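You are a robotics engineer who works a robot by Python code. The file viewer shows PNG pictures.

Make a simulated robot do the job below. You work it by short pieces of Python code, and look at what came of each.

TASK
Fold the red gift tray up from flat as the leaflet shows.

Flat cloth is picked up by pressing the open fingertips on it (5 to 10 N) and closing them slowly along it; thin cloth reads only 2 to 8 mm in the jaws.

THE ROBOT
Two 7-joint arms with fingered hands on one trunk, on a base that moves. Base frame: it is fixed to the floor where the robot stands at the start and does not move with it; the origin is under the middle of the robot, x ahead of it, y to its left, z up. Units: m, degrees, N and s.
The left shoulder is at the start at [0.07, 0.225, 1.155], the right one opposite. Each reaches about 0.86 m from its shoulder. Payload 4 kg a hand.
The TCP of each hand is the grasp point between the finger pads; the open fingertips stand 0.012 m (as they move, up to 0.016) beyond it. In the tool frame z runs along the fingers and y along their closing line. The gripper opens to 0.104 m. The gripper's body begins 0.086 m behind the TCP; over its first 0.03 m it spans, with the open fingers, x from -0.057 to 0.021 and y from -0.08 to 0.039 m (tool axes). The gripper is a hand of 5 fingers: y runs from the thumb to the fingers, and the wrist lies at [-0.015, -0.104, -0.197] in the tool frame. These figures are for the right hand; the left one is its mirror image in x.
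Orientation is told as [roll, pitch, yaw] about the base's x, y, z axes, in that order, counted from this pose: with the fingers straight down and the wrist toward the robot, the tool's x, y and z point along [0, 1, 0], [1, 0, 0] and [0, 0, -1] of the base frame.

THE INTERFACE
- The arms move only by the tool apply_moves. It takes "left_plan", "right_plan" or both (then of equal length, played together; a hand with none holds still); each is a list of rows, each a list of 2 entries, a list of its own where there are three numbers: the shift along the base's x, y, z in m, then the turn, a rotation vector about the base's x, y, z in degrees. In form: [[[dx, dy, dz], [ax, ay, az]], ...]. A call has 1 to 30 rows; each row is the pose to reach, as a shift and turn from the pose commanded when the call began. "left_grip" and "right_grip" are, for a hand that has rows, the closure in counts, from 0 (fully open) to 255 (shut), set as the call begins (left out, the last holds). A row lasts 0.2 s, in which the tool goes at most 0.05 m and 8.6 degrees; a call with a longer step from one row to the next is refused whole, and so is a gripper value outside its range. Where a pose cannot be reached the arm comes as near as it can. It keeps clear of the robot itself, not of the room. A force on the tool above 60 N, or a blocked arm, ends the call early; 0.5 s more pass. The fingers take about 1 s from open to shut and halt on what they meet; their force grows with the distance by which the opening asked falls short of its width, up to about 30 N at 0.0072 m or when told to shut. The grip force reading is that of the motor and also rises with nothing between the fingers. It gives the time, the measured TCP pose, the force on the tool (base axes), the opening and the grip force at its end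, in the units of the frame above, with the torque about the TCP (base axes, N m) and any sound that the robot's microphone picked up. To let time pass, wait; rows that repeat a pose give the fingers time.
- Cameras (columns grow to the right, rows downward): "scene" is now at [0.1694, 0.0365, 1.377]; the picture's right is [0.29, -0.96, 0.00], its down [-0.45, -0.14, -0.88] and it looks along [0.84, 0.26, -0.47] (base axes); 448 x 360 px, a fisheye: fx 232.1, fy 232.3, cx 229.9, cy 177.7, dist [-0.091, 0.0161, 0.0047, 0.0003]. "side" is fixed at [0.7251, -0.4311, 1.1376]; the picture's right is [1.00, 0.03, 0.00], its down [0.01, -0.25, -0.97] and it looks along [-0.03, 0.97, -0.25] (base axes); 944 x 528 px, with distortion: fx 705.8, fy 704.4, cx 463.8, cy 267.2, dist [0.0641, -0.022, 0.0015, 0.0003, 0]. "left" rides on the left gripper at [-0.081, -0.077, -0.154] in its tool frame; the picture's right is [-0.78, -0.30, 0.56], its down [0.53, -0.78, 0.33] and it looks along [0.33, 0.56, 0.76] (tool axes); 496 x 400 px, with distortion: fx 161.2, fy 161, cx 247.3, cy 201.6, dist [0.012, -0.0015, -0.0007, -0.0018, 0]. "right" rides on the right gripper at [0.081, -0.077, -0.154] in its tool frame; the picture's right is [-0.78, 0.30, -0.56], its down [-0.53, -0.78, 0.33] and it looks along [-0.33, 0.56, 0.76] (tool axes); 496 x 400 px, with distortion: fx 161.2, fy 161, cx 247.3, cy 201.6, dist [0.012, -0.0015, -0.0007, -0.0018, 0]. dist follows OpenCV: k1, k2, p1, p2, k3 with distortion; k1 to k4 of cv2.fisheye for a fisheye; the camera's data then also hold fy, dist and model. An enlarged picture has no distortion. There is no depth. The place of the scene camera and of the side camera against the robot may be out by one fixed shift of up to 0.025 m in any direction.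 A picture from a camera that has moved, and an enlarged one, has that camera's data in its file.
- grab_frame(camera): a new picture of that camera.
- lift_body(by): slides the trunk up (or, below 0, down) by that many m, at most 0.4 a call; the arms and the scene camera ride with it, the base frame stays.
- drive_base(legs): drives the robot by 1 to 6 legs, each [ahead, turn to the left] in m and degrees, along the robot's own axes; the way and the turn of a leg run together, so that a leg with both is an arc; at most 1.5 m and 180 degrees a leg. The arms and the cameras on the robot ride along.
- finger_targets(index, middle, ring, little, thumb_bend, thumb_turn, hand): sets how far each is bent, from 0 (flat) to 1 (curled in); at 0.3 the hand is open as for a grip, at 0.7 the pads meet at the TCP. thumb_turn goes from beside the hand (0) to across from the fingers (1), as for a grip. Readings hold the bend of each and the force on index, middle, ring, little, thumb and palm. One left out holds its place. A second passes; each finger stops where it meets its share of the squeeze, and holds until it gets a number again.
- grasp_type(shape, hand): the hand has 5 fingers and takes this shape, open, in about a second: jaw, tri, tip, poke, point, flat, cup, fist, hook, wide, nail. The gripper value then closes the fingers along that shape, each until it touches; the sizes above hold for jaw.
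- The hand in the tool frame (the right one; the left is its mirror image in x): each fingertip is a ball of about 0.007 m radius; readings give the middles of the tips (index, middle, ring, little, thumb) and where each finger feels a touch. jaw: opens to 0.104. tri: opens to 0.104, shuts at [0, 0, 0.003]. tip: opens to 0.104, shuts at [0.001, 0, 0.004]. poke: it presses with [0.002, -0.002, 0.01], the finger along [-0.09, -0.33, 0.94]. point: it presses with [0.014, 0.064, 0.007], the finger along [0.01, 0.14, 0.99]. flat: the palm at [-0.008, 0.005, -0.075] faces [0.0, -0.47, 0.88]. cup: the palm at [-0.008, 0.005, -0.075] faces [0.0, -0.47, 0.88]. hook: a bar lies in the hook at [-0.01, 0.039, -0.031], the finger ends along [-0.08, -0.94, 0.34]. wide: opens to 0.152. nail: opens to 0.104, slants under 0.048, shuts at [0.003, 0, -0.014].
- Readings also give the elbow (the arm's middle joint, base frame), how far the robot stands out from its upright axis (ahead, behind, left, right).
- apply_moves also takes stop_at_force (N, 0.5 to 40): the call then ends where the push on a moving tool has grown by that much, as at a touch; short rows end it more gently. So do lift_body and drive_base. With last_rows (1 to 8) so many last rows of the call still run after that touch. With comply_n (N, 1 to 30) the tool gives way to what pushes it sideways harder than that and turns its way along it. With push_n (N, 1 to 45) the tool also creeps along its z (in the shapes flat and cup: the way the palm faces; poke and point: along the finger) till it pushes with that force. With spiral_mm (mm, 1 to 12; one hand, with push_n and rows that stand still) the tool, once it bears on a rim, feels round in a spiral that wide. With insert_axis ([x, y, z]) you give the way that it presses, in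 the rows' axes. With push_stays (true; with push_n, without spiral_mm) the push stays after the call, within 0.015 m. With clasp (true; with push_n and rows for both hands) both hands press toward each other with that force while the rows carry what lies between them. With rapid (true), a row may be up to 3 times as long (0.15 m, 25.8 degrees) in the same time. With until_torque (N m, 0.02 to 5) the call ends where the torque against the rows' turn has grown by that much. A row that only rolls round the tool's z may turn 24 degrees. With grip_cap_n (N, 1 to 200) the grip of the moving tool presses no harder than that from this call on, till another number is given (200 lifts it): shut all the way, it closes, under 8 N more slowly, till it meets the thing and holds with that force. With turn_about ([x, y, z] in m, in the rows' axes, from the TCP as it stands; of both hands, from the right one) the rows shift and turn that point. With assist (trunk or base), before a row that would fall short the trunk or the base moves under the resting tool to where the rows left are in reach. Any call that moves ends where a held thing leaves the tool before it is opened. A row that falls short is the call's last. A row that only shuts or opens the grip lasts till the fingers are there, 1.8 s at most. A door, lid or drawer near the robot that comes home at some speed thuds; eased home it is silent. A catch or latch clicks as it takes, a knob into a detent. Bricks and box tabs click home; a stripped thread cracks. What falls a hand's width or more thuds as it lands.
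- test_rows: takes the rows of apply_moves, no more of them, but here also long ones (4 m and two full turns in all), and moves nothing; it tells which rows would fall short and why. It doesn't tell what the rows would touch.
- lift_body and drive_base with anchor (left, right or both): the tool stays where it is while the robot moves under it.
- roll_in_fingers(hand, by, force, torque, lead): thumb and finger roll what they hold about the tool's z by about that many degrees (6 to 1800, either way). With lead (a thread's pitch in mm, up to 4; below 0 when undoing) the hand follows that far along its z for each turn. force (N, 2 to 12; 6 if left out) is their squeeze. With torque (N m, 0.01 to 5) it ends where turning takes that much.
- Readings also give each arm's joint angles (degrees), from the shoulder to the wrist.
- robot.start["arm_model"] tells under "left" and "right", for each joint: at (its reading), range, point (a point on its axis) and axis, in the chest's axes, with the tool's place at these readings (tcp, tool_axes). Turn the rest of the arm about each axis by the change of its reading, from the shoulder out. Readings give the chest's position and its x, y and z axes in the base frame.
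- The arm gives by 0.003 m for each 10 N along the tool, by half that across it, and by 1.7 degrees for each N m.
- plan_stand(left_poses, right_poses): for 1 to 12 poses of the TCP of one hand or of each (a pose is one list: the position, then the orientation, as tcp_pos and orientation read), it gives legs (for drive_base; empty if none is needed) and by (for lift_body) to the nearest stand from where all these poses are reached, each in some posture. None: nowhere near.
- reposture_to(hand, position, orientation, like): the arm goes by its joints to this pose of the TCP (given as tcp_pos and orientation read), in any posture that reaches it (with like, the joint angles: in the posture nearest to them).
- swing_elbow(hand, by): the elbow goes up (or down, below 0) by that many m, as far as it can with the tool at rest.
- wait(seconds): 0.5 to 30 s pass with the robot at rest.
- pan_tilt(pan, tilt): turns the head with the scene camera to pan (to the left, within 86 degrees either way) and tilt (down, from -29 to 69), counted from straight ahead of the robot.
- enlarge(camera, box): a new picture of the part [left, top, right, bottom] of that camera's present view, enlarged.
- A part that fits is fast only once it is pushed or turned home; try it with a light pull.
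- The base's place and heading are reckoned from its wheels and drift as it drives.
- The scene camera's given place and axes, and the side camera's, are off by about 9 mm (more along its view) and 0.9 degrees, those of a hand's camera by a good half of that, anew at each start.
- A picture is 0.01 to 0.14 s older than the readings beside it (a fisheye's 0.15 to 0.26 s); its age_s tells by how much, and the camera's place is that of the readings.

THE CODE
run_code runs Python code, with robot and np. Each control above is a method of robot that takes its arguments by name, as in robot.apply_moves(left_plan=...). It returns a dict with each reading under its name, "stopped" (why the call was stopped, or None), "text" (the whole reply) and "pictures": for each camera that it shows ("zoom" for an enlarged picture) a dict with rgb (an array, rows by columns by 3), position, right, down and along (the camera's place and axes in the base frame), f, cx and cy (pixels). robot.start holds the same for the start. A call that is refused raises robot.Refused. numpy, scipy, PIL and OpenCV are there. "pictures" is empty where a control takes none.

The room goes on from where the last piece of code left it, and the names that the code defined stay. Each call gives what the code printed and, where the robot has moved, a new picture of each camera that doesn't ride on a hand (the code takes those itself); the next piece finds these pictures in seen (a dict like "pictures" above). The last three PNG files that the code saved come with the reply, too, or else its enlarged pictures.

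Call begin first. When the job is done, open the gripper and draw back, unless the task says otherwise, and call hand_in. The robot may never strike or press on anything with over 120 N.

Request:
begin()

```text
The code runs in /workdir/runs/start0.
clock: 0.0
left_tcp_pos: [0.4509, 0.4112, 1.0157]
left_orientation: [0.0, 0.0, 0.0]
left_wrist_force: [0.1, -0.4, 0.2]
left_torque: [0.02, -0.04, 0.01]
left_opening: 0.1035
left_gripper_force: 0.1
left_shape: jaw
left_bend: [0.3, 0.3, 0.3, 0.3, 0.3, 0.97]
left_finger forces: [0.1, 0.0, 0.0, 0.1, 0.0, 0.0]
left_fingertips: [[-0.006, 0.0584, 0.0032], [0.0107, 0.0581, 0.0043], [0.0276, 0.0597, 0.0], [0.0433, 0.0571, -0.0187], [-0.0001, -0.0591, 0.0029]]
left_joint angles: [13.3, 63.7, 16.6, 121.7, 64.8, -94.9, 21.4]
left_elbow: [0.1206, 0.5239, 1.0248]
right_tcp_pos: [0.5543, -0.0211, 1.0206]
right_orientation: [-0.1, 0.0, 0.0]
right_wrist_force: [-0.3, -0.2, 0.7]
right_torque: [-0.01, -0.01, 0.02]
right_opening: 0.1037
right_gripper_force: 0.0
right_shape: jaw
right_bend: [0.3, 0.3, 0.3, 0.3, 0.3, 0.97]
right_finger forces: [0.1, 0.0, 0.0, 0.0, 0.1, 0.1]
right_fingertips: [[0.0059, 0.0582, 0.003], [-0.0111, 0.0596, 0.0047], [-0.0281, 0.0594, 0.0002], [-0.0433, 0.0568, -0.0179], [0.0002, -0.0591, 0.0025]]
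right_joint angles: [82.3, 20.6, -69.9, 103.2, -130.3, 99.3, -108.5]
right_elbow: [0.3835, -0.3209, 1.1199]
trunk travel left (down, up): [-0.65, 0.29]
robot x, y, heading: [-0.0016, 0.0008, 0.2]
stands out: [0.631, 0.27, 0.6, 0.391]
chest position: [-0.0, -0.0003, 1.1545]
chest axes: [[1.0, 0.0, -0.0002], [0.0, 1.0, -0.0002], [0.0002, 0.0002, 1.0]]
head pan, tilt: [17.0, 28.0]
at 0 s; pictures: scene, side
```

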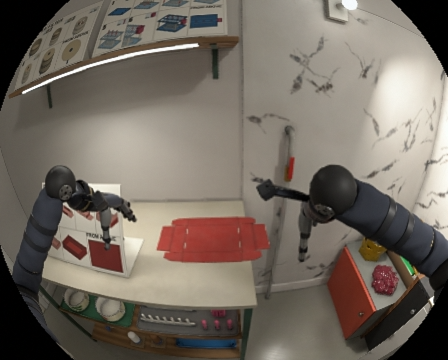

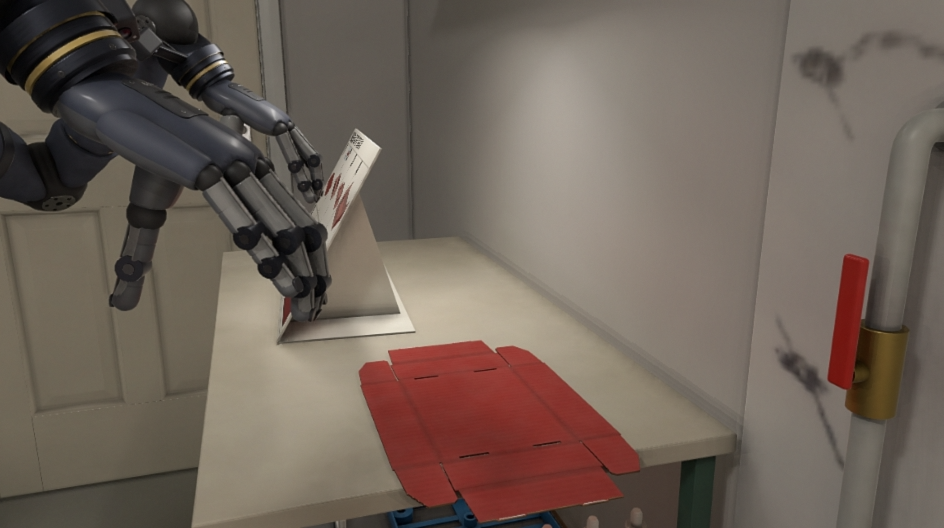

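```python
from PIL import Image
import json
def save(p,name):
    Image.fromarray(p['rgb'] if isinstance(p,dict) else p).save(name)
print(robot.start.keys())
print(robot.start['arm_model'])
r=robot.enlarge(camera='scene',box=[30,170,160,290]); save(r['pictures']['zoom'],'a.png')
r=robot.enlarge(camera='scene',box=[150,190,280,290]); save(r['pictures']['zoom'],'b.png')
r=robot.grab_frame(camera='left'); save(r['pictures']['left'],'c.png'); print({k:v for k,v in r['pictures']['left'].items() if k!='rgb'})
```

```text
dict_keys(['stopped', 'text', 'clock', 'left_tcp_pos', 'left_orientation', 'left_wrist_force', 'left_torque', 'left_opening', 'left_gripper_force', 'left_shape', 'left_bend', 'left_finger forces', 'left_fingertips', 'left_joint angles', 'left_elbow', 'right_tcp_pos', 'right_orientation', 'right_wrist_force', 'right_torque', 'right_opening', 'right_gripper_force', 'right_shape', 'right_bend', 'right_finger forces', 'right_fingertips', 'right_joint angles', 'right_elbow', 'trunk travel left (down, up)', 'robot x, y, heading', 'stands out', 'chest position', 'chest axes', 'head pan, tilt', 'pictures', 'arm_model'])
{'left': {'at': [13.3, 63.66, 16.59, 121.7, 64.78, -94.89, 21.38], 'range': [[-66.0, 170.0], [-23.0, 147.0], [-147.0, 147.0], [2.0, 144.0], [-164.0, 164.0], [-115.0, 115.0], [-172.0, 172.0]], 'point': [[0.0698, 0.1548, 0.0001], [0.0698, 0.2248, 0.0001], [0.0799, 0.3135, -0.0426], [0.121, 0.5231, -0.1329], [0.2003, 0.5036, -0.0732], [0.3457, 0.4271, 0.0588], [0.3788, 0.427, 0.0149]], 'axis': [[0.0, -1.0, -0.0002], [0.9731, 0.0, 0.2302], [-0.1022, -0.8962, 0.4317], [0.4755, -0.4251, -0.7701], [-0.6897, 0.3633, -0.6264], [-0.2914, -0.9311, -0.2192], [-0.6017, 0.0002, 0.7987]], 'slides': [False, False, False, False, False, False, False], 'tcp': [0.4501, 0.412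, -0.1384], 'tool_axes': [[0.0002, 1.0, -0.0001], [1.0, -0.0002, -0.0001], [-0.0001, -0.0001, -1.0]]}, 'right': {'at': [82.28, 20.59, -69.85, 103.16, -130.32, 99.33, -108.5], 'range': [[-66.0, 170.0], [-23.0, 147.0], [-147.0, 147.0], [2.0, 144.0], [-164.0, 164.0], [-115.0, 115.0], [-172.0, 172.0]], 'point': [[0.0698, -0.1552, 0.0001], [0.0698, -0.2252, 0.0], [0.1616, -0.26, -0.0124], [0.3834, -0.3237, -0.0355], [0.4183, -0.2337, -0.005], [0.4504, -0.0364, 0.062], [0.4835, -0.0364, 0.0181]], 'axis': [[0.0, -1.0, -0.0002], [-0.1342, 0.0002, -0.991], [0.9277, -0.3517, -0.1256], [0.0059, -0.3226, 0.9465], [0.1525, 0.9358, 0.3179], [-0.7574, 0.3173, -0.5707], [0.6018, 0.0001, -0.7986]], 'slides': [False, False, False, False, False, False, False], 'tcp': [0.5549, -0.0214, -0.1353], 'tool_axes': [[-0.0001, 1.0, 0.0001], [1.0, 0.0001, 0.0], [0.0, 0.0001, -1.0]]}}
{'position': array([0.3727, 0.3303, 1.1695]), 'right': array([-0.2968, -0.7766, -0.5558]), 'down': array([-0.7763,  0.5351, -0.3333]), 'along': array([ 0.5563,  0.3325, -0.7615]), 'f': 161.2, 'cx': 247.3, 'cy': 201.6, 'fy': 161.0, 'dist': array([ 0.012 , -0.0015, -0.0007, -0.0018,  0.    ]), 'model': 'radial', 'age_s': 0.033}
at 0 s; pictures: a.png, b.png, c.png
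```

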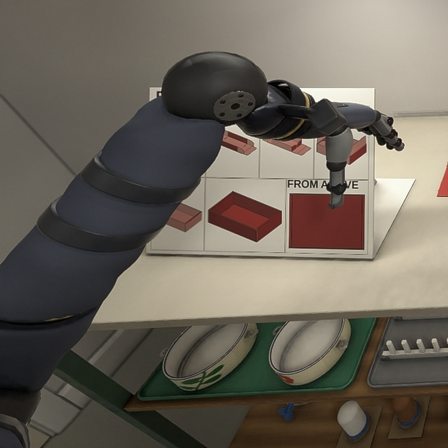

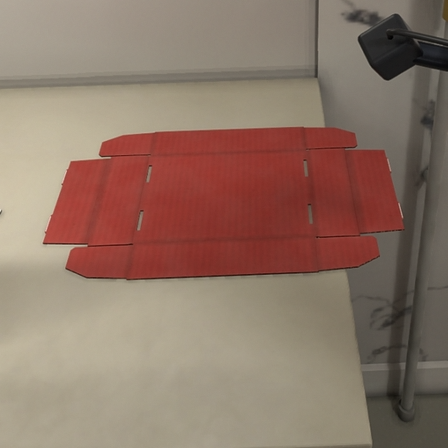

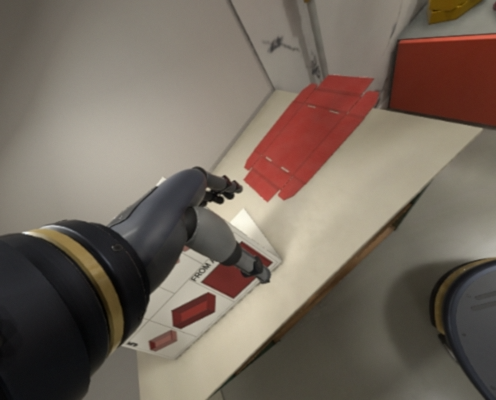

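```python
def rows(shift,rot=(0,0,0),n=None):
    shift=np.array(shift,float); rot=np.array(rot,float)
    if n is None:
        n=int(max(1,np.ceil(np.linalg.norm(shift)/0.04),np.ceil(np.linalg.norm(rot)/7)))
    return [[list(shift*(i+1)/n),list(rot*(i+1)/n)] for i in range(n)]
print(robot.test_rows(left_plan=rows([-0.1,-0.18,-0.02]))['text'])
r=robot.apply_moves(left_plan=rows([-0.1,-0.18,-0.02]))
print(r['text'])
r=robot.pan_tilt(pan=45,tilt=35)
r=robot.grab_frame(camera='scene'); save(r['pictures']['scene'],'a.png')
```

```text
left hand would fall short: row 4, 5, 6 (row 4: joint 4 at its end (1 is at the shoulder); short by 0.009 m and 0.0 degrees; the last pose is in reach with the trunk moved by -0.15 m; with assist the robot looks for a place from which the rows are in reach)
left fingertips at the last pose, as now bent (base frame): [[0.408, 0.226, 0.993], [0.409, 0.243, 0.992], [0.41, 0.26, 0.996], [0.407, 0.275, 1.015], [0.291, 0.232, 0.994]]
clock: 1.3
left_tcp_pos: [0.3885, 0.3008, 1.0036]
left_orientation: [0.1, 0.0, 0.1]
left_wrist_force: [0.3, 0.1, -0.2]
left_torque: [0.0, 0.03, -0.04]
left_opening: 0.1035
left_gripper_force: 0.0
left_shape: jaw
left_bend: [0.3, 0.3, 0.3, 0.3, 0.3, 0.97]
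left_finger forces: [0.0, 0.0, 0.0, 0.0, 0.1, 0.0]
left_fingertips: [[-0.006, 0.0584, 0.0032], [0.0107, 0.0581, 0.0043], [0.0276, 0.0597, 0.0], [0.0433, 0.0571, -0.0187], [-0.0001, -0.0591, 0.0029]]
left_joint angles: [17.0, 65.8, 5.1, 144.1, 63.4, -99.1, 46.6]
left_elbow: [0.1275, 0.528, 1.0346]
left hand out of reach, approached as far as the arm can: row 4 (row 4: joint 4 at its end (1 is at the shoulder); short by 0.01 m and 0.0 degrees)
right_tcp_pos: [0.5547, -0.0209, 1.0202]
right_orientation: [-0.1, 0.1, 0.0]
right_wrist_force: [0.4, -0.7, -0.4]
right_torque: [-0.02, 0.0, 0.04]
right_opening: 0.1037
right_gripper_force: 0.1
right_shape: jaw
right_bend: [0.3, 0.3, 0.3, 0.3, 0.3, 0.97]
right_finger forces: [0.0, 0.0, 0.0, 0.1, 0.0, 0.1]
right_fingertips: [[0.0059, 0.0582, 0.003], [-0.0111, 0.0596, 0.0047], [-0.0281, 0.0594, 0.0002], [-0.0433, 0.0568, -0.0179], [0.0002, -0.0591, 0.0025]]
right_joint angles: [82.1, 20.6, -70.0, 103.1, -130.5, 99.2, -108.5]
right_elbow: [0.3803, -0.3216, 1.1177]
left joints allow a turn about the tool's z of: [230.0, 0.0]
trunk travel left (down, up): [-0.65, 0.29]
robot x, y, heading: [-0.0016, 0.0008, 0.2]
stands out: [0.632, 0.27, 0.607, 0.391]
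chest position: [0.0011, -0.0008, 1.1565]
chest axes: [[1.0, 0.0, -0.0005], [0.0, 1.0, -0.0001], [0.0005, 0.0001, 1.0]]
head pan, tilt: [16.9, 28.0]
at 3 s; pictures: scene, side, a.png
```

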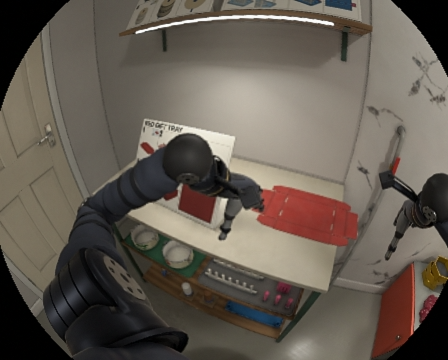

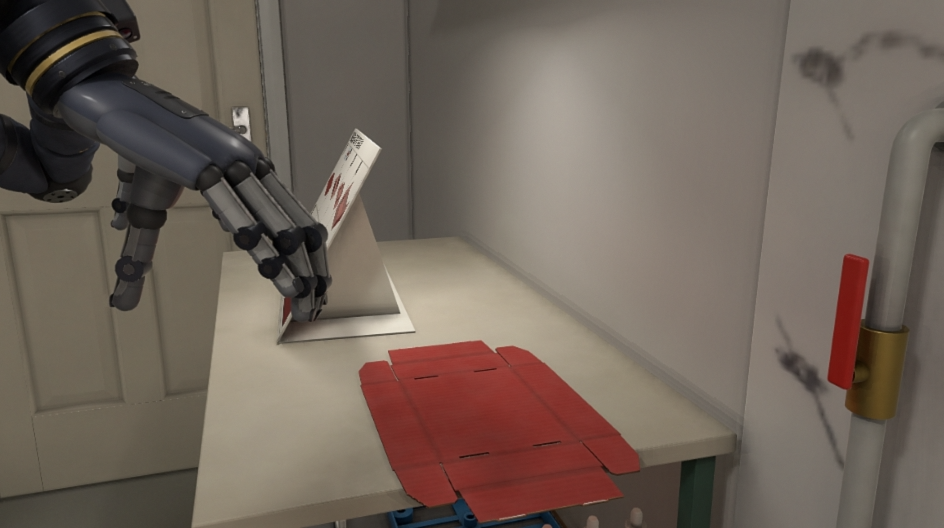

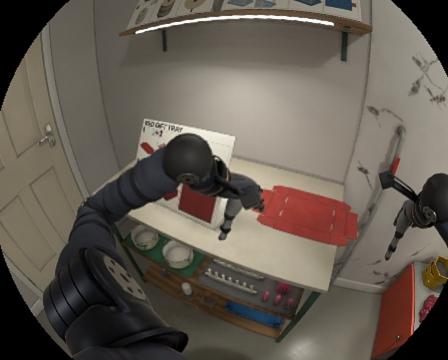

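```python
import cv2
from scipy.spatial.transform import Rotation as Rot
def K(p): return np.array([[p['f'],0,p['cx']],[0,p.get('fy',p['f']),p['cy']],[0,0,1.]])
def Rc(p): return np.array([p['right'],p['down'],p['along']],float)
def ray(p,uv):
    uv=np.array(uv,float).reshape(-1,1,2)
    m=p.get('model')
    if m=='fisheye': n=cv2.fisheye.undistortPoints(uv,K(p),np.array(p['dist'],float))
    elif m is not None and 'dist' in p: n=cv2.undistortPoints(uv,K(p),np.array(p['dist'],float))
    else: n=cv2.undistortPoints(uv,K(p),None)
    n=n.reshape(-1,2); d=np.c_[n,np.ones(len(n))]@Rc(p)
    d/=np.linalg.norm(d,axis=1)[:,None]
    return d if len(d)>1 else d[0]
def proj(p,X):
    X=np.array(X,float).reshape(-1,3); c=(X-np.array(p['position']))@Rc(p).T
    m=p.get('model')
    if m=='fisheye': uv,_=cv2.fisheye.projectPoints(c.reshape(-1,1,3),np.zeros(3),np.zeros(3),K(p),np.array(p['dist'],float))
    else: uv,_=cv2.projectPoints(c,np.zeros(3),np.zeros(3),K(p),np.array(p['dist'],float) if 'dist' in p else None)
    return uv.reshape(-1,2)
def onz(p,uv,z):
    d=np.atleast_2d(ray(p,uv)); o=np.array(p['position']); t=(z-o[2])/d[:,2]
    X=o+d*t[:,None]
    return X if len(X)>1 else X[0]
def tri(*pairs):
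    A=np.zeros((3,3));b=np.zeros(3);L=[]
    for p,uv in pairs:
        d=ray(p,uv);o=np.array(p['position']);M=np.eye(3)-np.outer(d,d);A+=M;b+=M@o;L.append((M,o))
    X=np.linalg.solve(A,b)
    return X,[round(float(np.linalg.norm(M@(X-o))),4) for M,o in L]
np.set_printoptions(precision=4,suppress=True)
S0=robot.start['pictures']['scene']; D0=robot.start['pictures']['side']
print({k:v for k,v in S0.items() if k!='rgb'}); print({k:v for k,v in D0.items() if k!='rgb'})
print(tri((S0,(243,201)),(D0,(737,434))))
print(tri((S0,(269,249)),(D0,(478,522))))
print(tri((S0,(157,250)),(D0,(388,351))))
print(tri((S0,(129,276)),(D0,(277,343))))
```

```text
{'position': array([0.1694, 0.0365, 1.377 ]), 'right': array([ 0.2915, -0.9566,  0.0001]), 'down': array([-0.4488, -0.1369, -0.8831]), 'along': array([ 0.8447,  0.2574, -0.4692]), 'f': 232.1, 'cx': 229.9, 'cy': 177.7, 'fy': 232.3, 'dist': array([-0.091 ,  0.0161,  0.0047,  0.0003]), 'model': 'fisheye', 'age_s': 0.219}
{'position': array([ 0.7251, -0.4311,  1.1376]), 'right': array([0.9994, 0.0336, 0.    ]), 'down': array([ 0.0086, -0.2544, -0.9671]), 'along': array([-0.0325,  0.9665, -0.2546]), 'f': 705.8, 'cx': 463.8, 'cy': 267.2, 'fy': 704.4, 'dist': array([ 0.0641, -0.022 ,  0.0015,  0.0003,  0.    ]), 'model': 'radial', 'age_s': 0.085}
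(array([0.9802, 0.2231, 0.8077]), [0.0124, 0.0124])
(array([0.7254, 0.0645, 0.8062]), [0.0092, 0.0092])
(array([0.602 , 0.4319, 0.8027]), [0.008, 0.008])
(array([0.4516, 0.4558, 0.8044]), [0.0098, 0.0098])
at 3 s; pictures: none, as the robot has not moved
```

```python
print('side table',onz(D0,[(222,252),(193,528),(737,434),(462,237)],0.805))
print('scene table',onz(S0,[(243,201),(257,305),(45,282),(140,202)],0.805))
print('side blank',onz(D0,[(388,351),(483,341),(478,522),(623,496),(398,380),(507,367),(441,461),(578,440)],0.805))
print('scene blank',onz(S0,[(157,250),(164,226),(269,249),(265,225)],0.805))
def topdown(p,xr,yr,z,res=0.001):
    xs=np.arange(xr[1],xr[0],-res); ys=np.arange(yr[1],yr[0],-res)
    X,Y=np.meshgrid(xs,ys,indexing='ij')
    P=np.c_[X.ravel(),Y.ravel(),np.full(X.size,z)]
    uv=proj(p,P).reshape(X.shape+(2,)).astype(np.float32)
    im=cv2.remap(p['rgb'],uv[...,0],uv[...,1],cv2.INTER_CUBIC).copy()
    for x in np.arange(np.ceil(xr[0]*20)/20,xr[1],0.05):
        i=int(round((xr[1]-x)/res)); cv2.line(im,(0,i),(8,i),(0,0,255),1); cv2.putText(im,'%.2f'%x,(10,i+4),0,0.35,(0,0,255),1)
    for y in np.arange(np.ceil(yr[0]*20)/20,yr[1],0.05):
        j=int(round((yr[1]-y)/res)); cv2.line(im,(j,0),(j,8),(0,0,255),1); cv2.putText(im,'%.2f'%y,(j-12,20),0,0.35,(0,0,255),1)
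    return im
save(topdown(D0,(0.35,1.05),(-0.05,0.9),0.805),'a.png')
save(topdown(S0,(0.35,1.05),(-0.05,0.9),0.805),'b.png')
```

```text
side table [[0.1946 0.9359 0.805 ]
 [0.5021 0.0413 0.805 ]
 [0.9684 0.2058 0.805 ]
 [0.6698 1.094  0.805 ]]
scene table [[1.0054 0.2304 0.805 ]
 [0.5016 0.0591 0.805 ]
 [0.2386 0.7546 0.805 ]
 [0.8464 0.6807 0.805 ]]
side blank [[0.6003 0.4087 0.805 ]
 [0.7209 0.4484 0.805 ]
 [0.7198 0.0536 0.805 ]
 [0.8388 0.0939 0.805 ]
 [0.6242 0.3193 0.805 ]
 [0.7504 0.3616 0.805 ]
 [0.6852 0.1429 0.805 ]
 [0.8135 0.1862 0.805 ]]
scene blank [[0.6094 0.4372 0.805 ]
 [0.7375 0.48   0.805 ]
 [0.7382 0.069  0.805 ]
 [0.8656 0.1064 0.805 ]]
at 3 s; pictures: a.png, b.png
```

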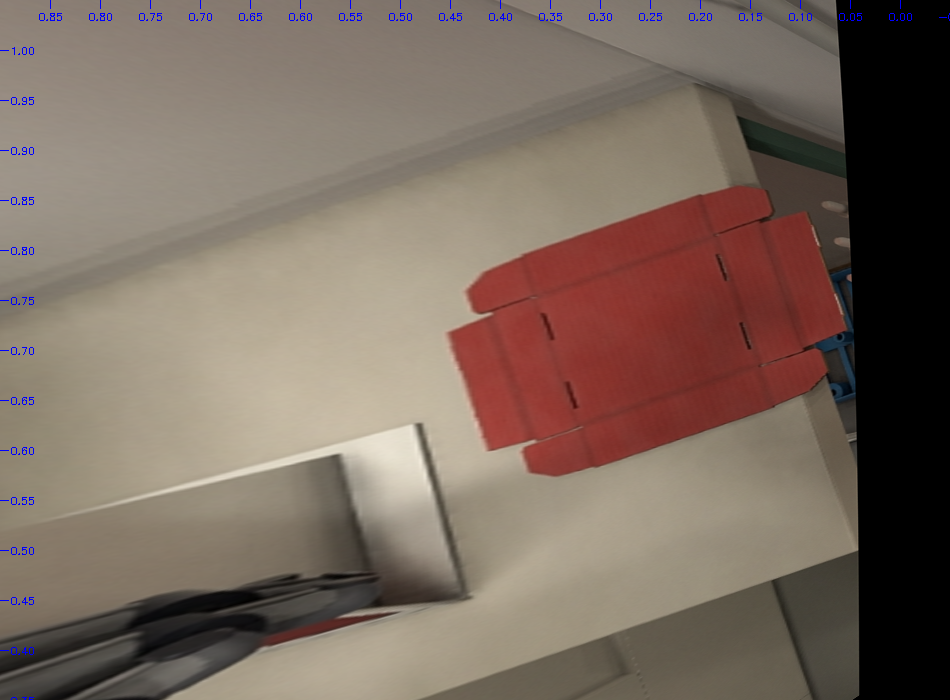

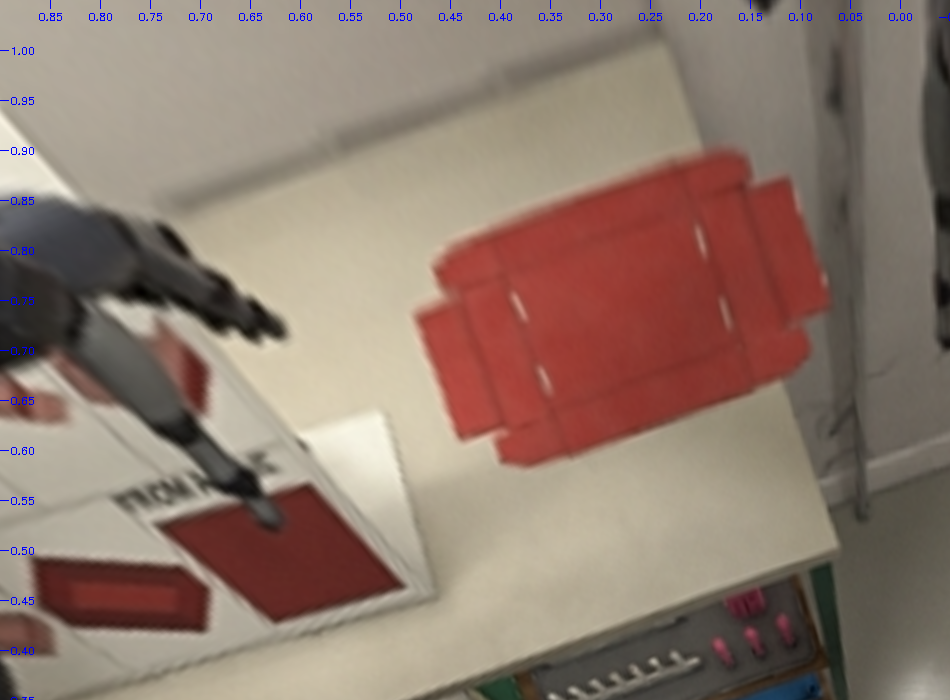

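```python
pl=rows([-0.08,0.22,0.05],(0,0,30),n=7)
pl+= [[list(np.array([-0.08,0.22,0.05])+np.array([-0.14,0.12,-0.05])*(i+1)/6),[0,0,30+30*(i+1)/6]] for i in range(6)]
print(robot.test_rows(left_plan=pl)['text'])
```

```text
every row is in reach
left fingertips at the last pose, as now bent (base frame): [[0.203, 0.687, 1.001], [0.189, 0.697, 1.0], [0.175, 0.706, 1.004], [0.16, 0.711, 1.023], [0.14, 0.589, 1.002]]
at 3 s; pictures: scene, side
```

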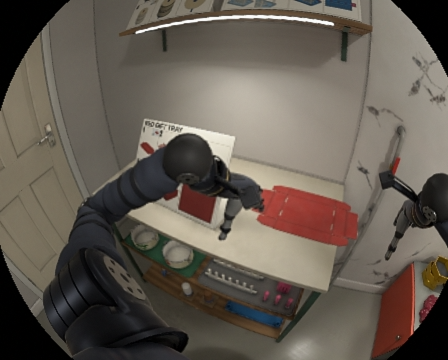

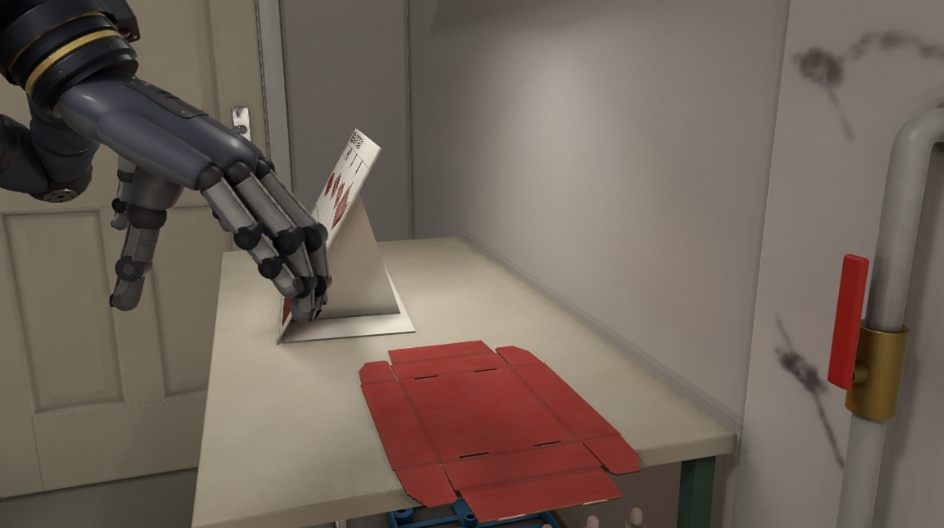

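```python
r=robot.apply_moves(left_plan=pl); print(r['left_tcp_pos'],r['left_orientation'],r['stopped'])
r=robot.enlarge(camera='scene',box=[120,110,245,235]); save(r['pictures']['zoom'],'a.png')
```

```text
[0.1683, 0.6396, 1.0018] [0.1, 0.3, 60.1] None
at 6 s; pictures: scene, side, a.png
```

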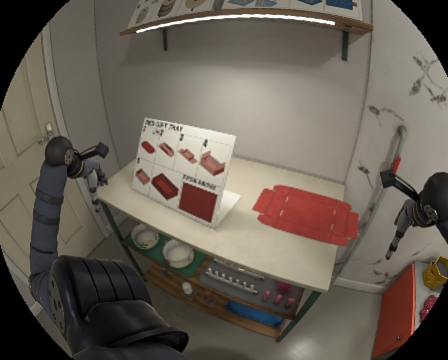

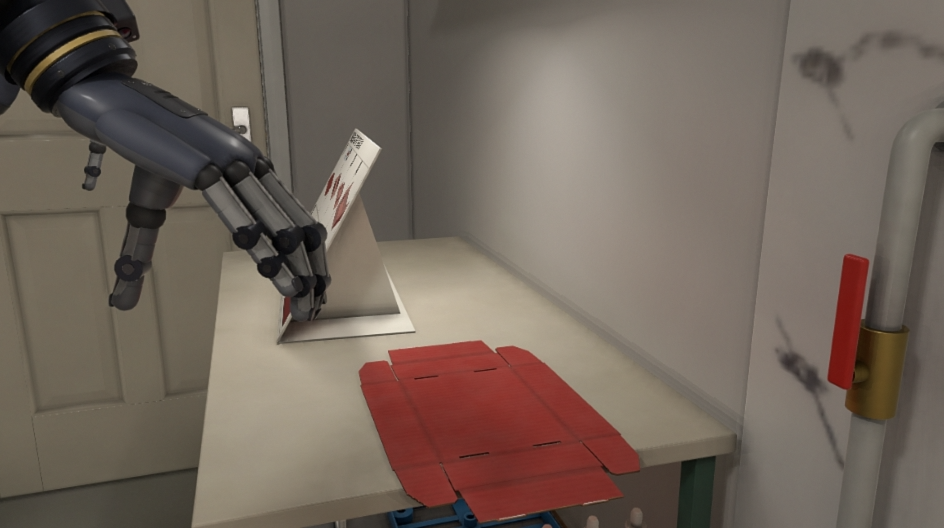

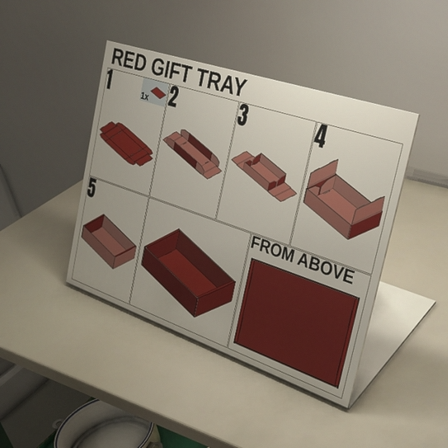

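```python
def zoom(cam,box,name=None,scale=1):
    r=robot.enlarge(camera=cam,box=[int(b) for b in box]); p=r['pictures']['zoom']
    if name:
        im=p['rgb']
        if scale!=1: im=cv2.resize(im,None,fx=scale,fy=scale,interpolation=cv2.INTER_CUBIC)
        save(im,name)
    return p
zoom('scene',[135,125,185,175],'a.png',2)
zoom('scene',[175,132,228,185],'b.png',2)
zoom('scene',[130,155,185,210],'c.png',2)
```

```text
at 6 s; pictures: a.png, b.png, c.png
```

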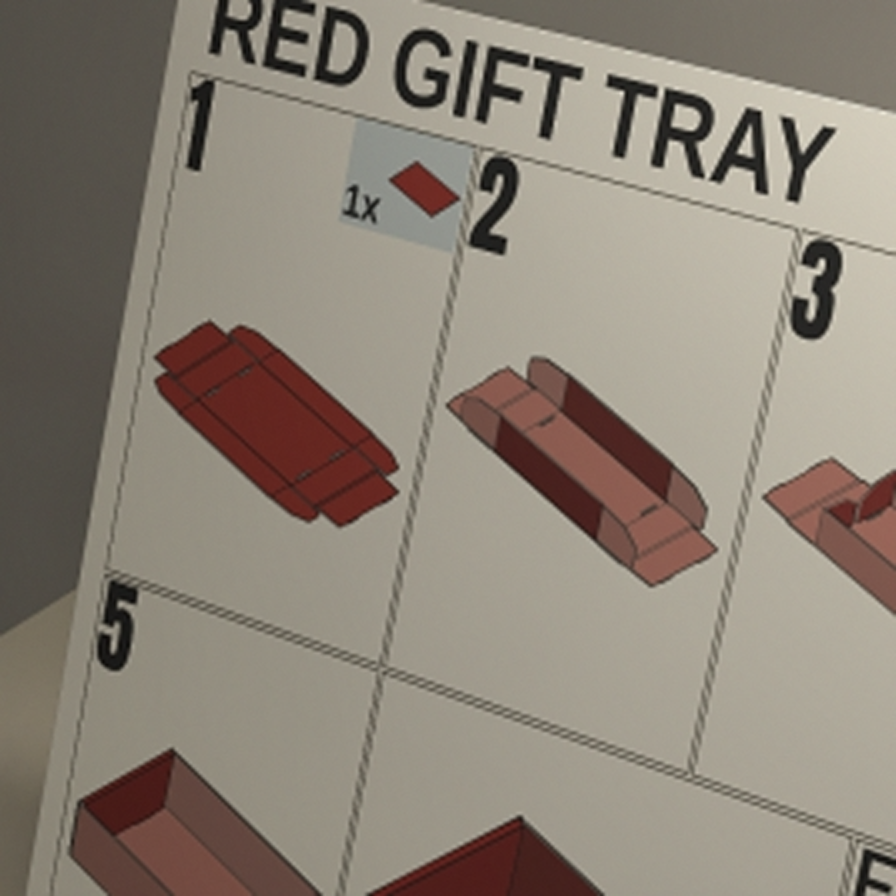

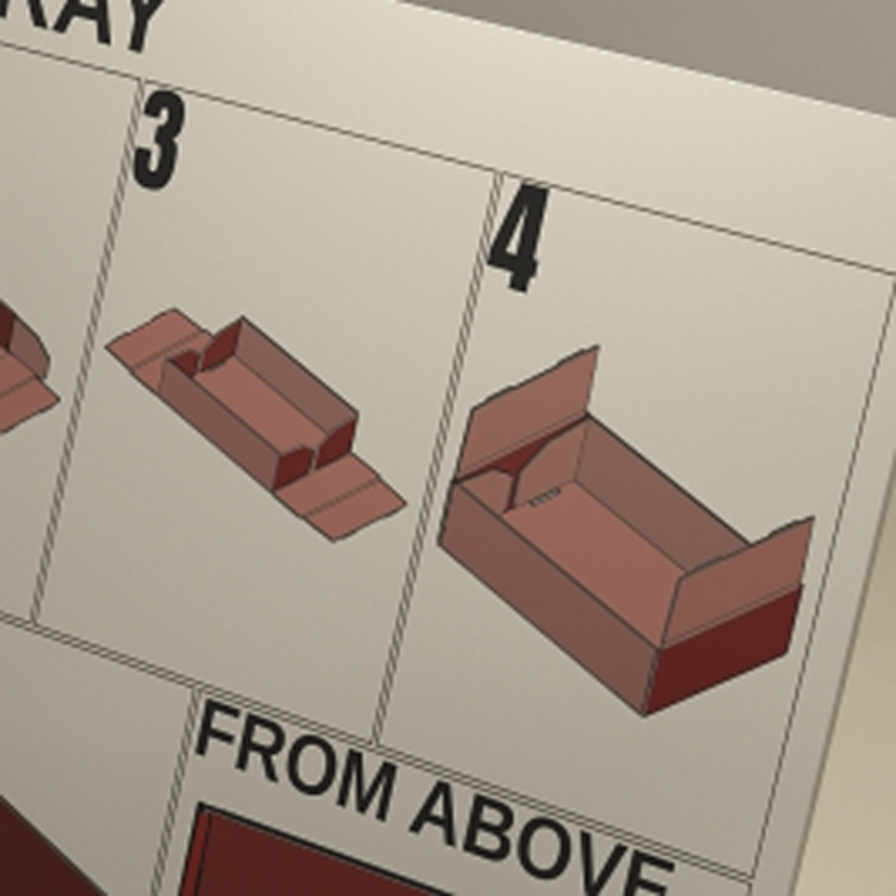

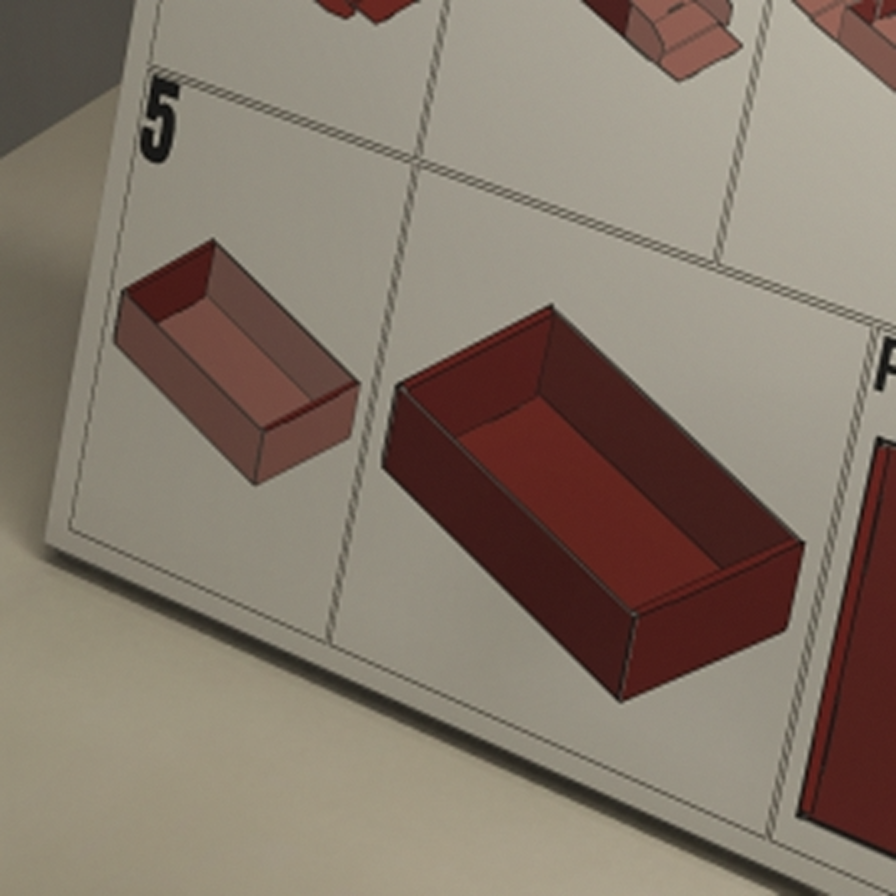

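```python
Z1=zoom('side',[340,320,660,528],'a.png')
Z2=zoom('side',[430,420,650,528],'b.png')
Z3=zoom('side',[350,325,550,410],'c.png')
print(Z1['rgb'].shape,{k:v for k,v in Z1.items() if k!='rgb'})
```

```text
(523, 944, 3) {'position': array([ 0.7251, -0.4311,  1.1376]), 'right': array([0.9994, 0.0336, 0.    ]), 'down': array([ 0.0086, -0.2544, -0.9671]), 'along': array([-0.0325,  0.9665, -0.2546]), 'f': 1790.7, 'cx': 381.1, 'cy': -133.4, 'age_s': 0.076}
at 6 s; pictures: a.png, b.png, c.png
```

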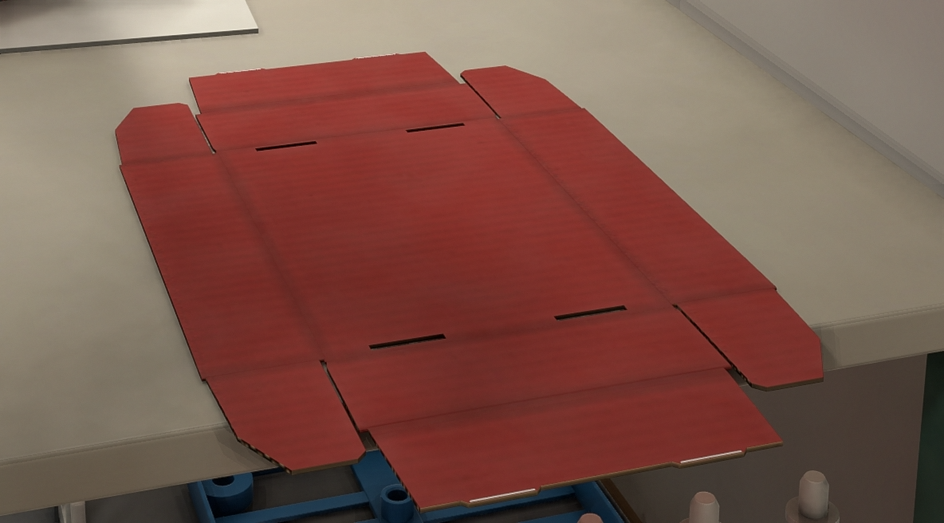

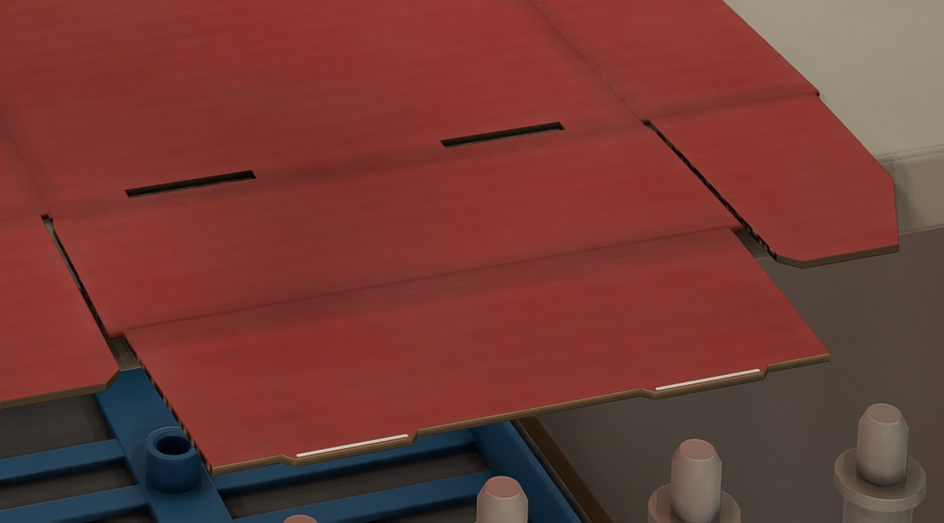

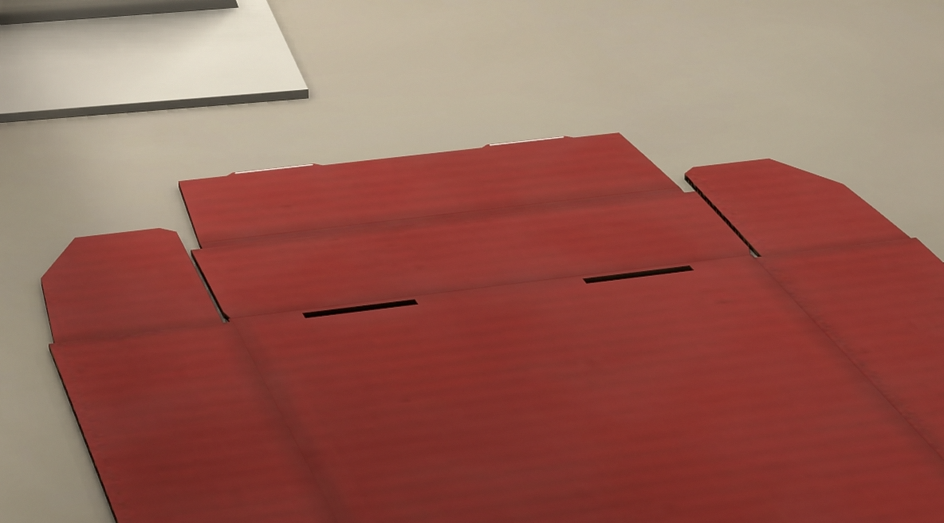

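```python
pts={'baseNL':(215,152),'baseFL':(499,117),'baseNR':(323,361),'baseFR':(676,305),
'wallN_L':(120,166),'wallN_R':(202,378),'wallF_L':(584,108),'wallF_R':(776,288),
'flapL_N':(189,77),'flapL_F':(426,52),'flapR_N':(420,508),'flapR_F':(782,441),
'creaseR_N':(369,429),'creaseR_F':(727,367),'creaseL_N':(200,113),'creaseL_F':(460,84),
'earNR_in':(364,451),'earNR_tip':(291,470),'earNR_ch':(237,436),'earFR_in':(752,385),'earFR_tip':(823,377),'earFR_ch':(820,340),
'earNL_in':(182,103),'earNL_tip':(134,107),'earNL_ch':(115,130),
'slotR1a':(370,346),'slotR1b':(444,336),'slotR2a':(555,317),'slotR2b':(626,307),'slotL1a':(256,149),'slotL1b':(316,143),
'tabedge1':(0,459),'tabedge2':(228,428),'tabedge3':(813,327),'tabedge4':(943,309)}
P={k:onz(Z1,v,0.807) for k,v in pts.items()}
c=(P['baseNL']+P['baseFL']+P['baseNR']+P['baseFR'])/4
ev=(P['baseNL']+P['baseFL']-P['baseNR']-P['baseFR']); ev/=np.linalg.norm(ev); eu=np.array([ev[1],-ev[0],0])
print(c,np.degrees(np.arctan2(eu[1],eu[0])))
for k,v in P.items(): print(k, round((v-c)@eu,4), round((v-c)@ev,4))
for q in [(222,252),(193,528),(737,434),(462,237),(277,343),(415,330)]:
    v=onz(D0,q,0.805); print(q, round((v-c)@eu,4), round((v-c)@ev,4))
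```

```text
[0.72   0.2482 0.807 ] 18.736725784867797
baseNL -0.0685 0.0941
baseFL 0.0685 0.0951
baseNR -0.0687 -0.0949
baseFR 0.0687 -0.0943
wallN_L -0.1119 0.0914
wallN_R -0.1119 -0.0937
wallF_L 0.1114 0.0937
wallF_R 0.1112 -0.0933
flapL_N -0.0623 0.1883
flapL_F 0.0625 0.1875
flapR_N -0.0626 -0.1872
flapR_F 0.0619 -0.1867
creaseR_N -0.0653 -0.141
creaseR_F 0.0663 -0.1399
creaseL_N -0.0661 0.1408
creaseL_F 0.0647 0.1401
earNR_in -0.0705 -0.1527
earNR_tip -0.0957 -0.1562
earNR_ch -0.108 -0.1324
earFR_in 0.069 -0.1531
earFR_tip 0.0952 -0.1556
earFR_ch 0.1072 -0.1328
earNL_in -0.072 0.1556
earNL_tip -0.095 0.1573
earNL_ch -0.1079 0.1322
slotR1a -0.0499 -0.0898
slotR1b -0.0221 -0.0908
slotR2a 0.0218 -0.0896
slotR2b 0.0501 -0.0902
slotL1a -0.05 0.092
slotL1b -0.0223 0.0906
tabedge1 -0.1837 -0.1232
tabedge2 -0.1098 -0.1269
tabedge3 0.1096 -0.1238
tabedge4 0.163 -0.1259
(222, 252) -0.2767 0.8201
(193, 528) -0.2728 -0.1259
(737, 434) 0.2215 -0.1199
(462, 237) 0.2241 0.8171
(277, 343) -0.1951 0.2616
(415, 330) -0.0113 0.2571
at 6 s; pictures: none, as the robot has not moved
```

```python
R0=np.array([[0,1,0],[1,0,0],[0,0,-1.]]).T
def ori2R(o): return Rot.from_euler('xyz',o,degrees=True).as_matrix()@R0
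def R2ori(R): return Rot.from_matrix(R@R0.T).as_euler('xyz',degrees=True)
ST={}
def upd(r):
    global ST
    ST=r; return r
def pose(h): return np.array(ST[h+'_tcp_pos']),ori2R(ST[h+'_orientation'])
def tips(h):
    p,R=pose(h); return p+np.array(ST[h+'_fingertips'])@R.T
def brief(h=None):
    for hh in ([h] if h else ['left','right']):
        print(hh,ST[hh+'_tcp_pos'],ST[hh+'_orientation'],'F',ST[hh+'_wrist_force'],'ff',ST[hh+'_finger forces'],'op',ST[hh+'_opening'])
    if ST['stopped']: print('STOPPED',ST['stopped'])
    for l in ST['text'].split('\n'):
        if any(w in l for w in ['reach','sound','touch','click','heard','short']): print('  >',l)
upd(robot.wait(seconds=0.5))
upd(robot.apply_moves(right_plan=rows([0.14,0.03,-0.03])))
brief('right')
ims=[]
for sh in ['jaw','poke','point','nail','hook','flat']:
    upd(robot.grasp_type(shape=sh,hand='right'))
    print(sh,ST['right_bend'],ST['right_fingertips'])
    p=robot.grab_frame(camera='side')['pictures']['side']
    ims.append(p['rgb'][0:420,130:630])
save(np.vstack([np.hstack(ims[:3]),np.hstack(ims[3:])]),'a.png')
```

```text
right [0.6928, 0.0084, 0.9885] [0.0, 0.1, 0.0] F [0.8, -0.4, -0.3] ff [0.0, 0.1, 0.0, 0.0, 0.1, 0.0] op 0.1037
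jaw [0.3, 0.3, 0.3, 0.3, 0.3, 0.97] [[0.0059, 0.0582, 0.003], [-0.0111, 0.0596, 0.0047], [-0.0281, 0.0594, 0.0002], [-0.0433, 0.0568, -0.0179], [0.0002, -0.0591, 0.0025]]
poke [0.66, 0.9, 0.93, 0.92, 1.0, 0.94] [[0.0005, 0.006, 0.0052], [-0.0092, -0.0035, -0.0423], [-0.0251, -0.0067, -0.0511], [-0.0391, -0.0087, -0.056], [0.0118, -0.0001, -0.0389]]
point [0.28, 0.97, 0.97, 0.96, 0.97, 0.6] [[0.0143, 0.0641, 0.0007], [-0.0088, -0.008, -0.0514], [-0.025, -0.0099, -0.0578], [-0.0364, -0.0102, -0.061], [0.018, 0.0333, -0.0264]]
nail [0.3, 0.93, 0.97, 0.97, 0.32, 0.97] [[-0.0003, 0.059, 0.0022], [-0.0087, -0.0039, -0.0483], [-0.0246, -0.0072, -0.0585], [-0.0359, -0.0084, -0.0641], [0.0008, -0.0569, 0.0034]]
hook [0.59, 0.52, 0.54, 0.62, 0.77, 0.18] [[0.0086, 0.033, -0.0158], [-0.0094, 0.0366, -0.0094], [-0.0283, 0.0346, -0.013], [-0.0474, 0.0262, -0.0283], [0.0487, 0.0486, -0.0421]]
flat [0.02, 0.03, 0.05, 0.1, 0.33, 0.08] [[0.0118, 0.0953, -0.0229], [-0.0112, 0.102, -0.0151], [-0.0316, 0.0938, -0.0184], [-0.054, 0.0712, -0.0301], [0.0411, 0.0558, -0.0475]]
at 15 s; pictures: scene, side, a.png
```

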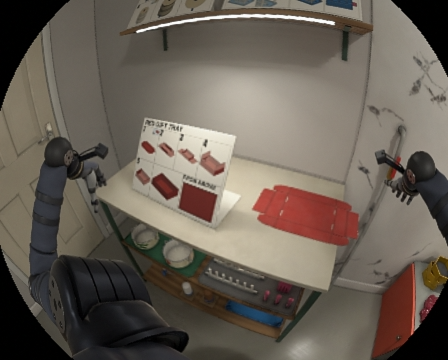

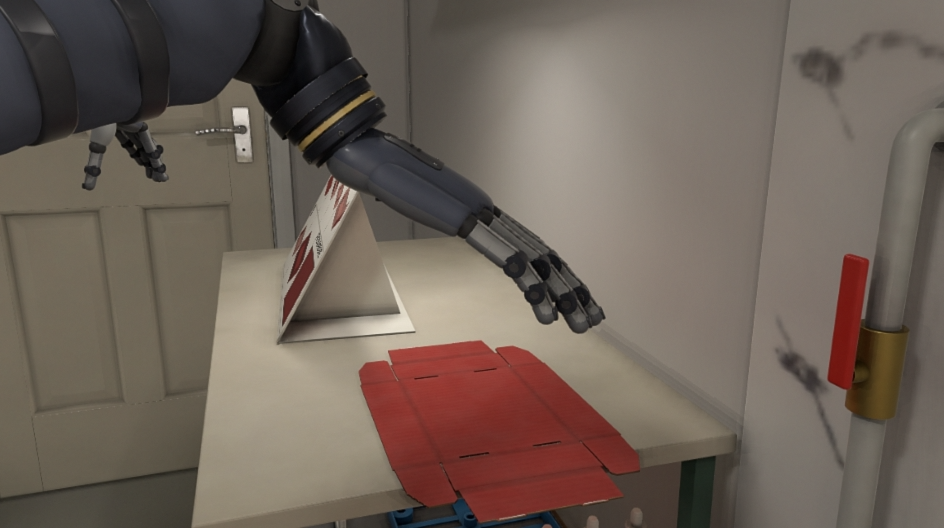

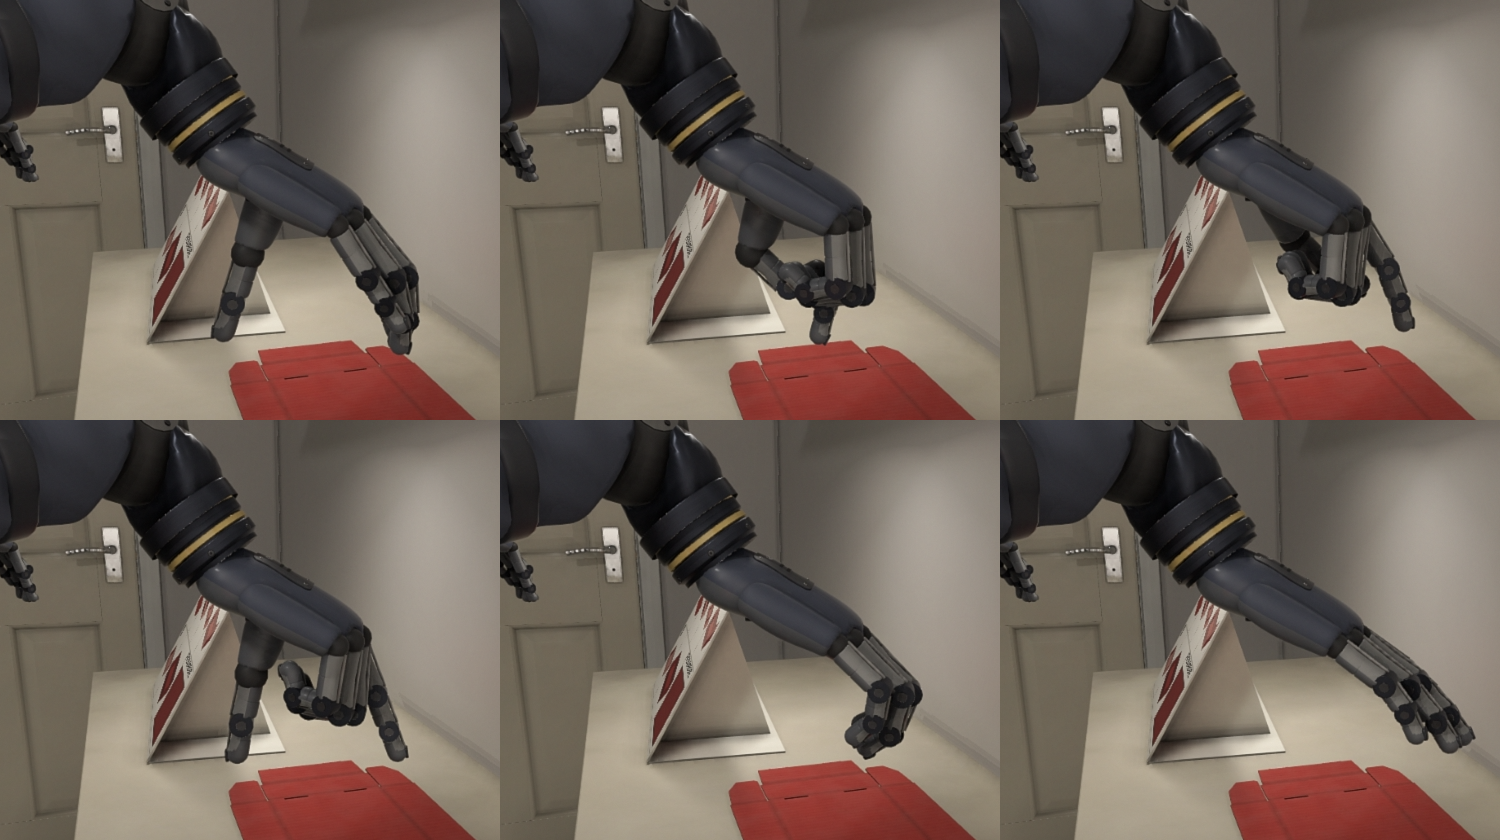

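```python
def hold(n=1): return [[[0,0,0],[0,0,0]]]*n
upd(robot.grasp_type(shape='nail',hand='right'))
ims=[]
for g in [0,120,150,200,255]:
    upd(robot.apply_moves(right_plan=hold(3),right_grip=g))
    print(g,ST['right_opening'],ST['right_bend'],ST['right_fingertips'][0],ST['right_fingertips'][4])
    p=zoom('side',[300,190,600,380]); ims.append(cv2.resize(p['rgb'][:,100:850],None,fx=0.66,fy=0.66))
upd(robot.apply_moves(right_plan=hold(3),right_grip=0))
upd(robot.finger_targets(index=0,middle=1,ring=1,little=1,thumb_bend=1,thumb_turn=0.6,hand='right'))
print(ST['right_bend'],ST['right_fingertips'])
p=zoom('side',[330,150,700,380]); ims.append(cv2.resize(p['rgb'][:,100:850],None,fx=0.66,fy=0.66))
save(np.vstack([np.hstack(ims[:3]),np.hstack(ims[3:])]),'a.png')
```

```text
0 0.1023 [0.31, 0.93, 0.95, 0.96, 0.33, 0.97] [-0.0001, 0.0571, 0.0036] [0.0001, -0.0594, 0.0022]
120 0.0541 [0.55, 0.93, 0.95, 0.96, 0.38, 1.0] [-0.0002, 0.0336, -0.0093] [0.0007, -0.0335, -0.0098]
150 0.0437 [0.63, 0.93, 0.95, 0.96, 0.4, 1.0] [-0.0002, 0.0289, -0.0138] [0.0007, -0.0299, -0.0149]
200 0.0228 [0.72, 0.93, 0.95, 0.96, 0.5, 1.0] [0.003, 0.018, -0.0141] [0.0023, -0.0193, -0.0142]
255 0.0004 [0.77, 0.95, 0.97, 0.98, 0.52, 1.0] [0.0054, 0.0027, -0.0141] [0.0021, -0.006, -0.016]
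[0.17, 1.0, 1.0, 1.0, 1.0, 0.82] [[0.0103, 0.0759, -0.0064], [-0.0101, -0.0069, -0.0589], [-0.0251, -0.0087, -0.0618], [-0.0361, -0.0089, -0.0675], [0.0228, 0.0351, -0.0338]]
at 30 s; pictures: scene, side, a.png
```

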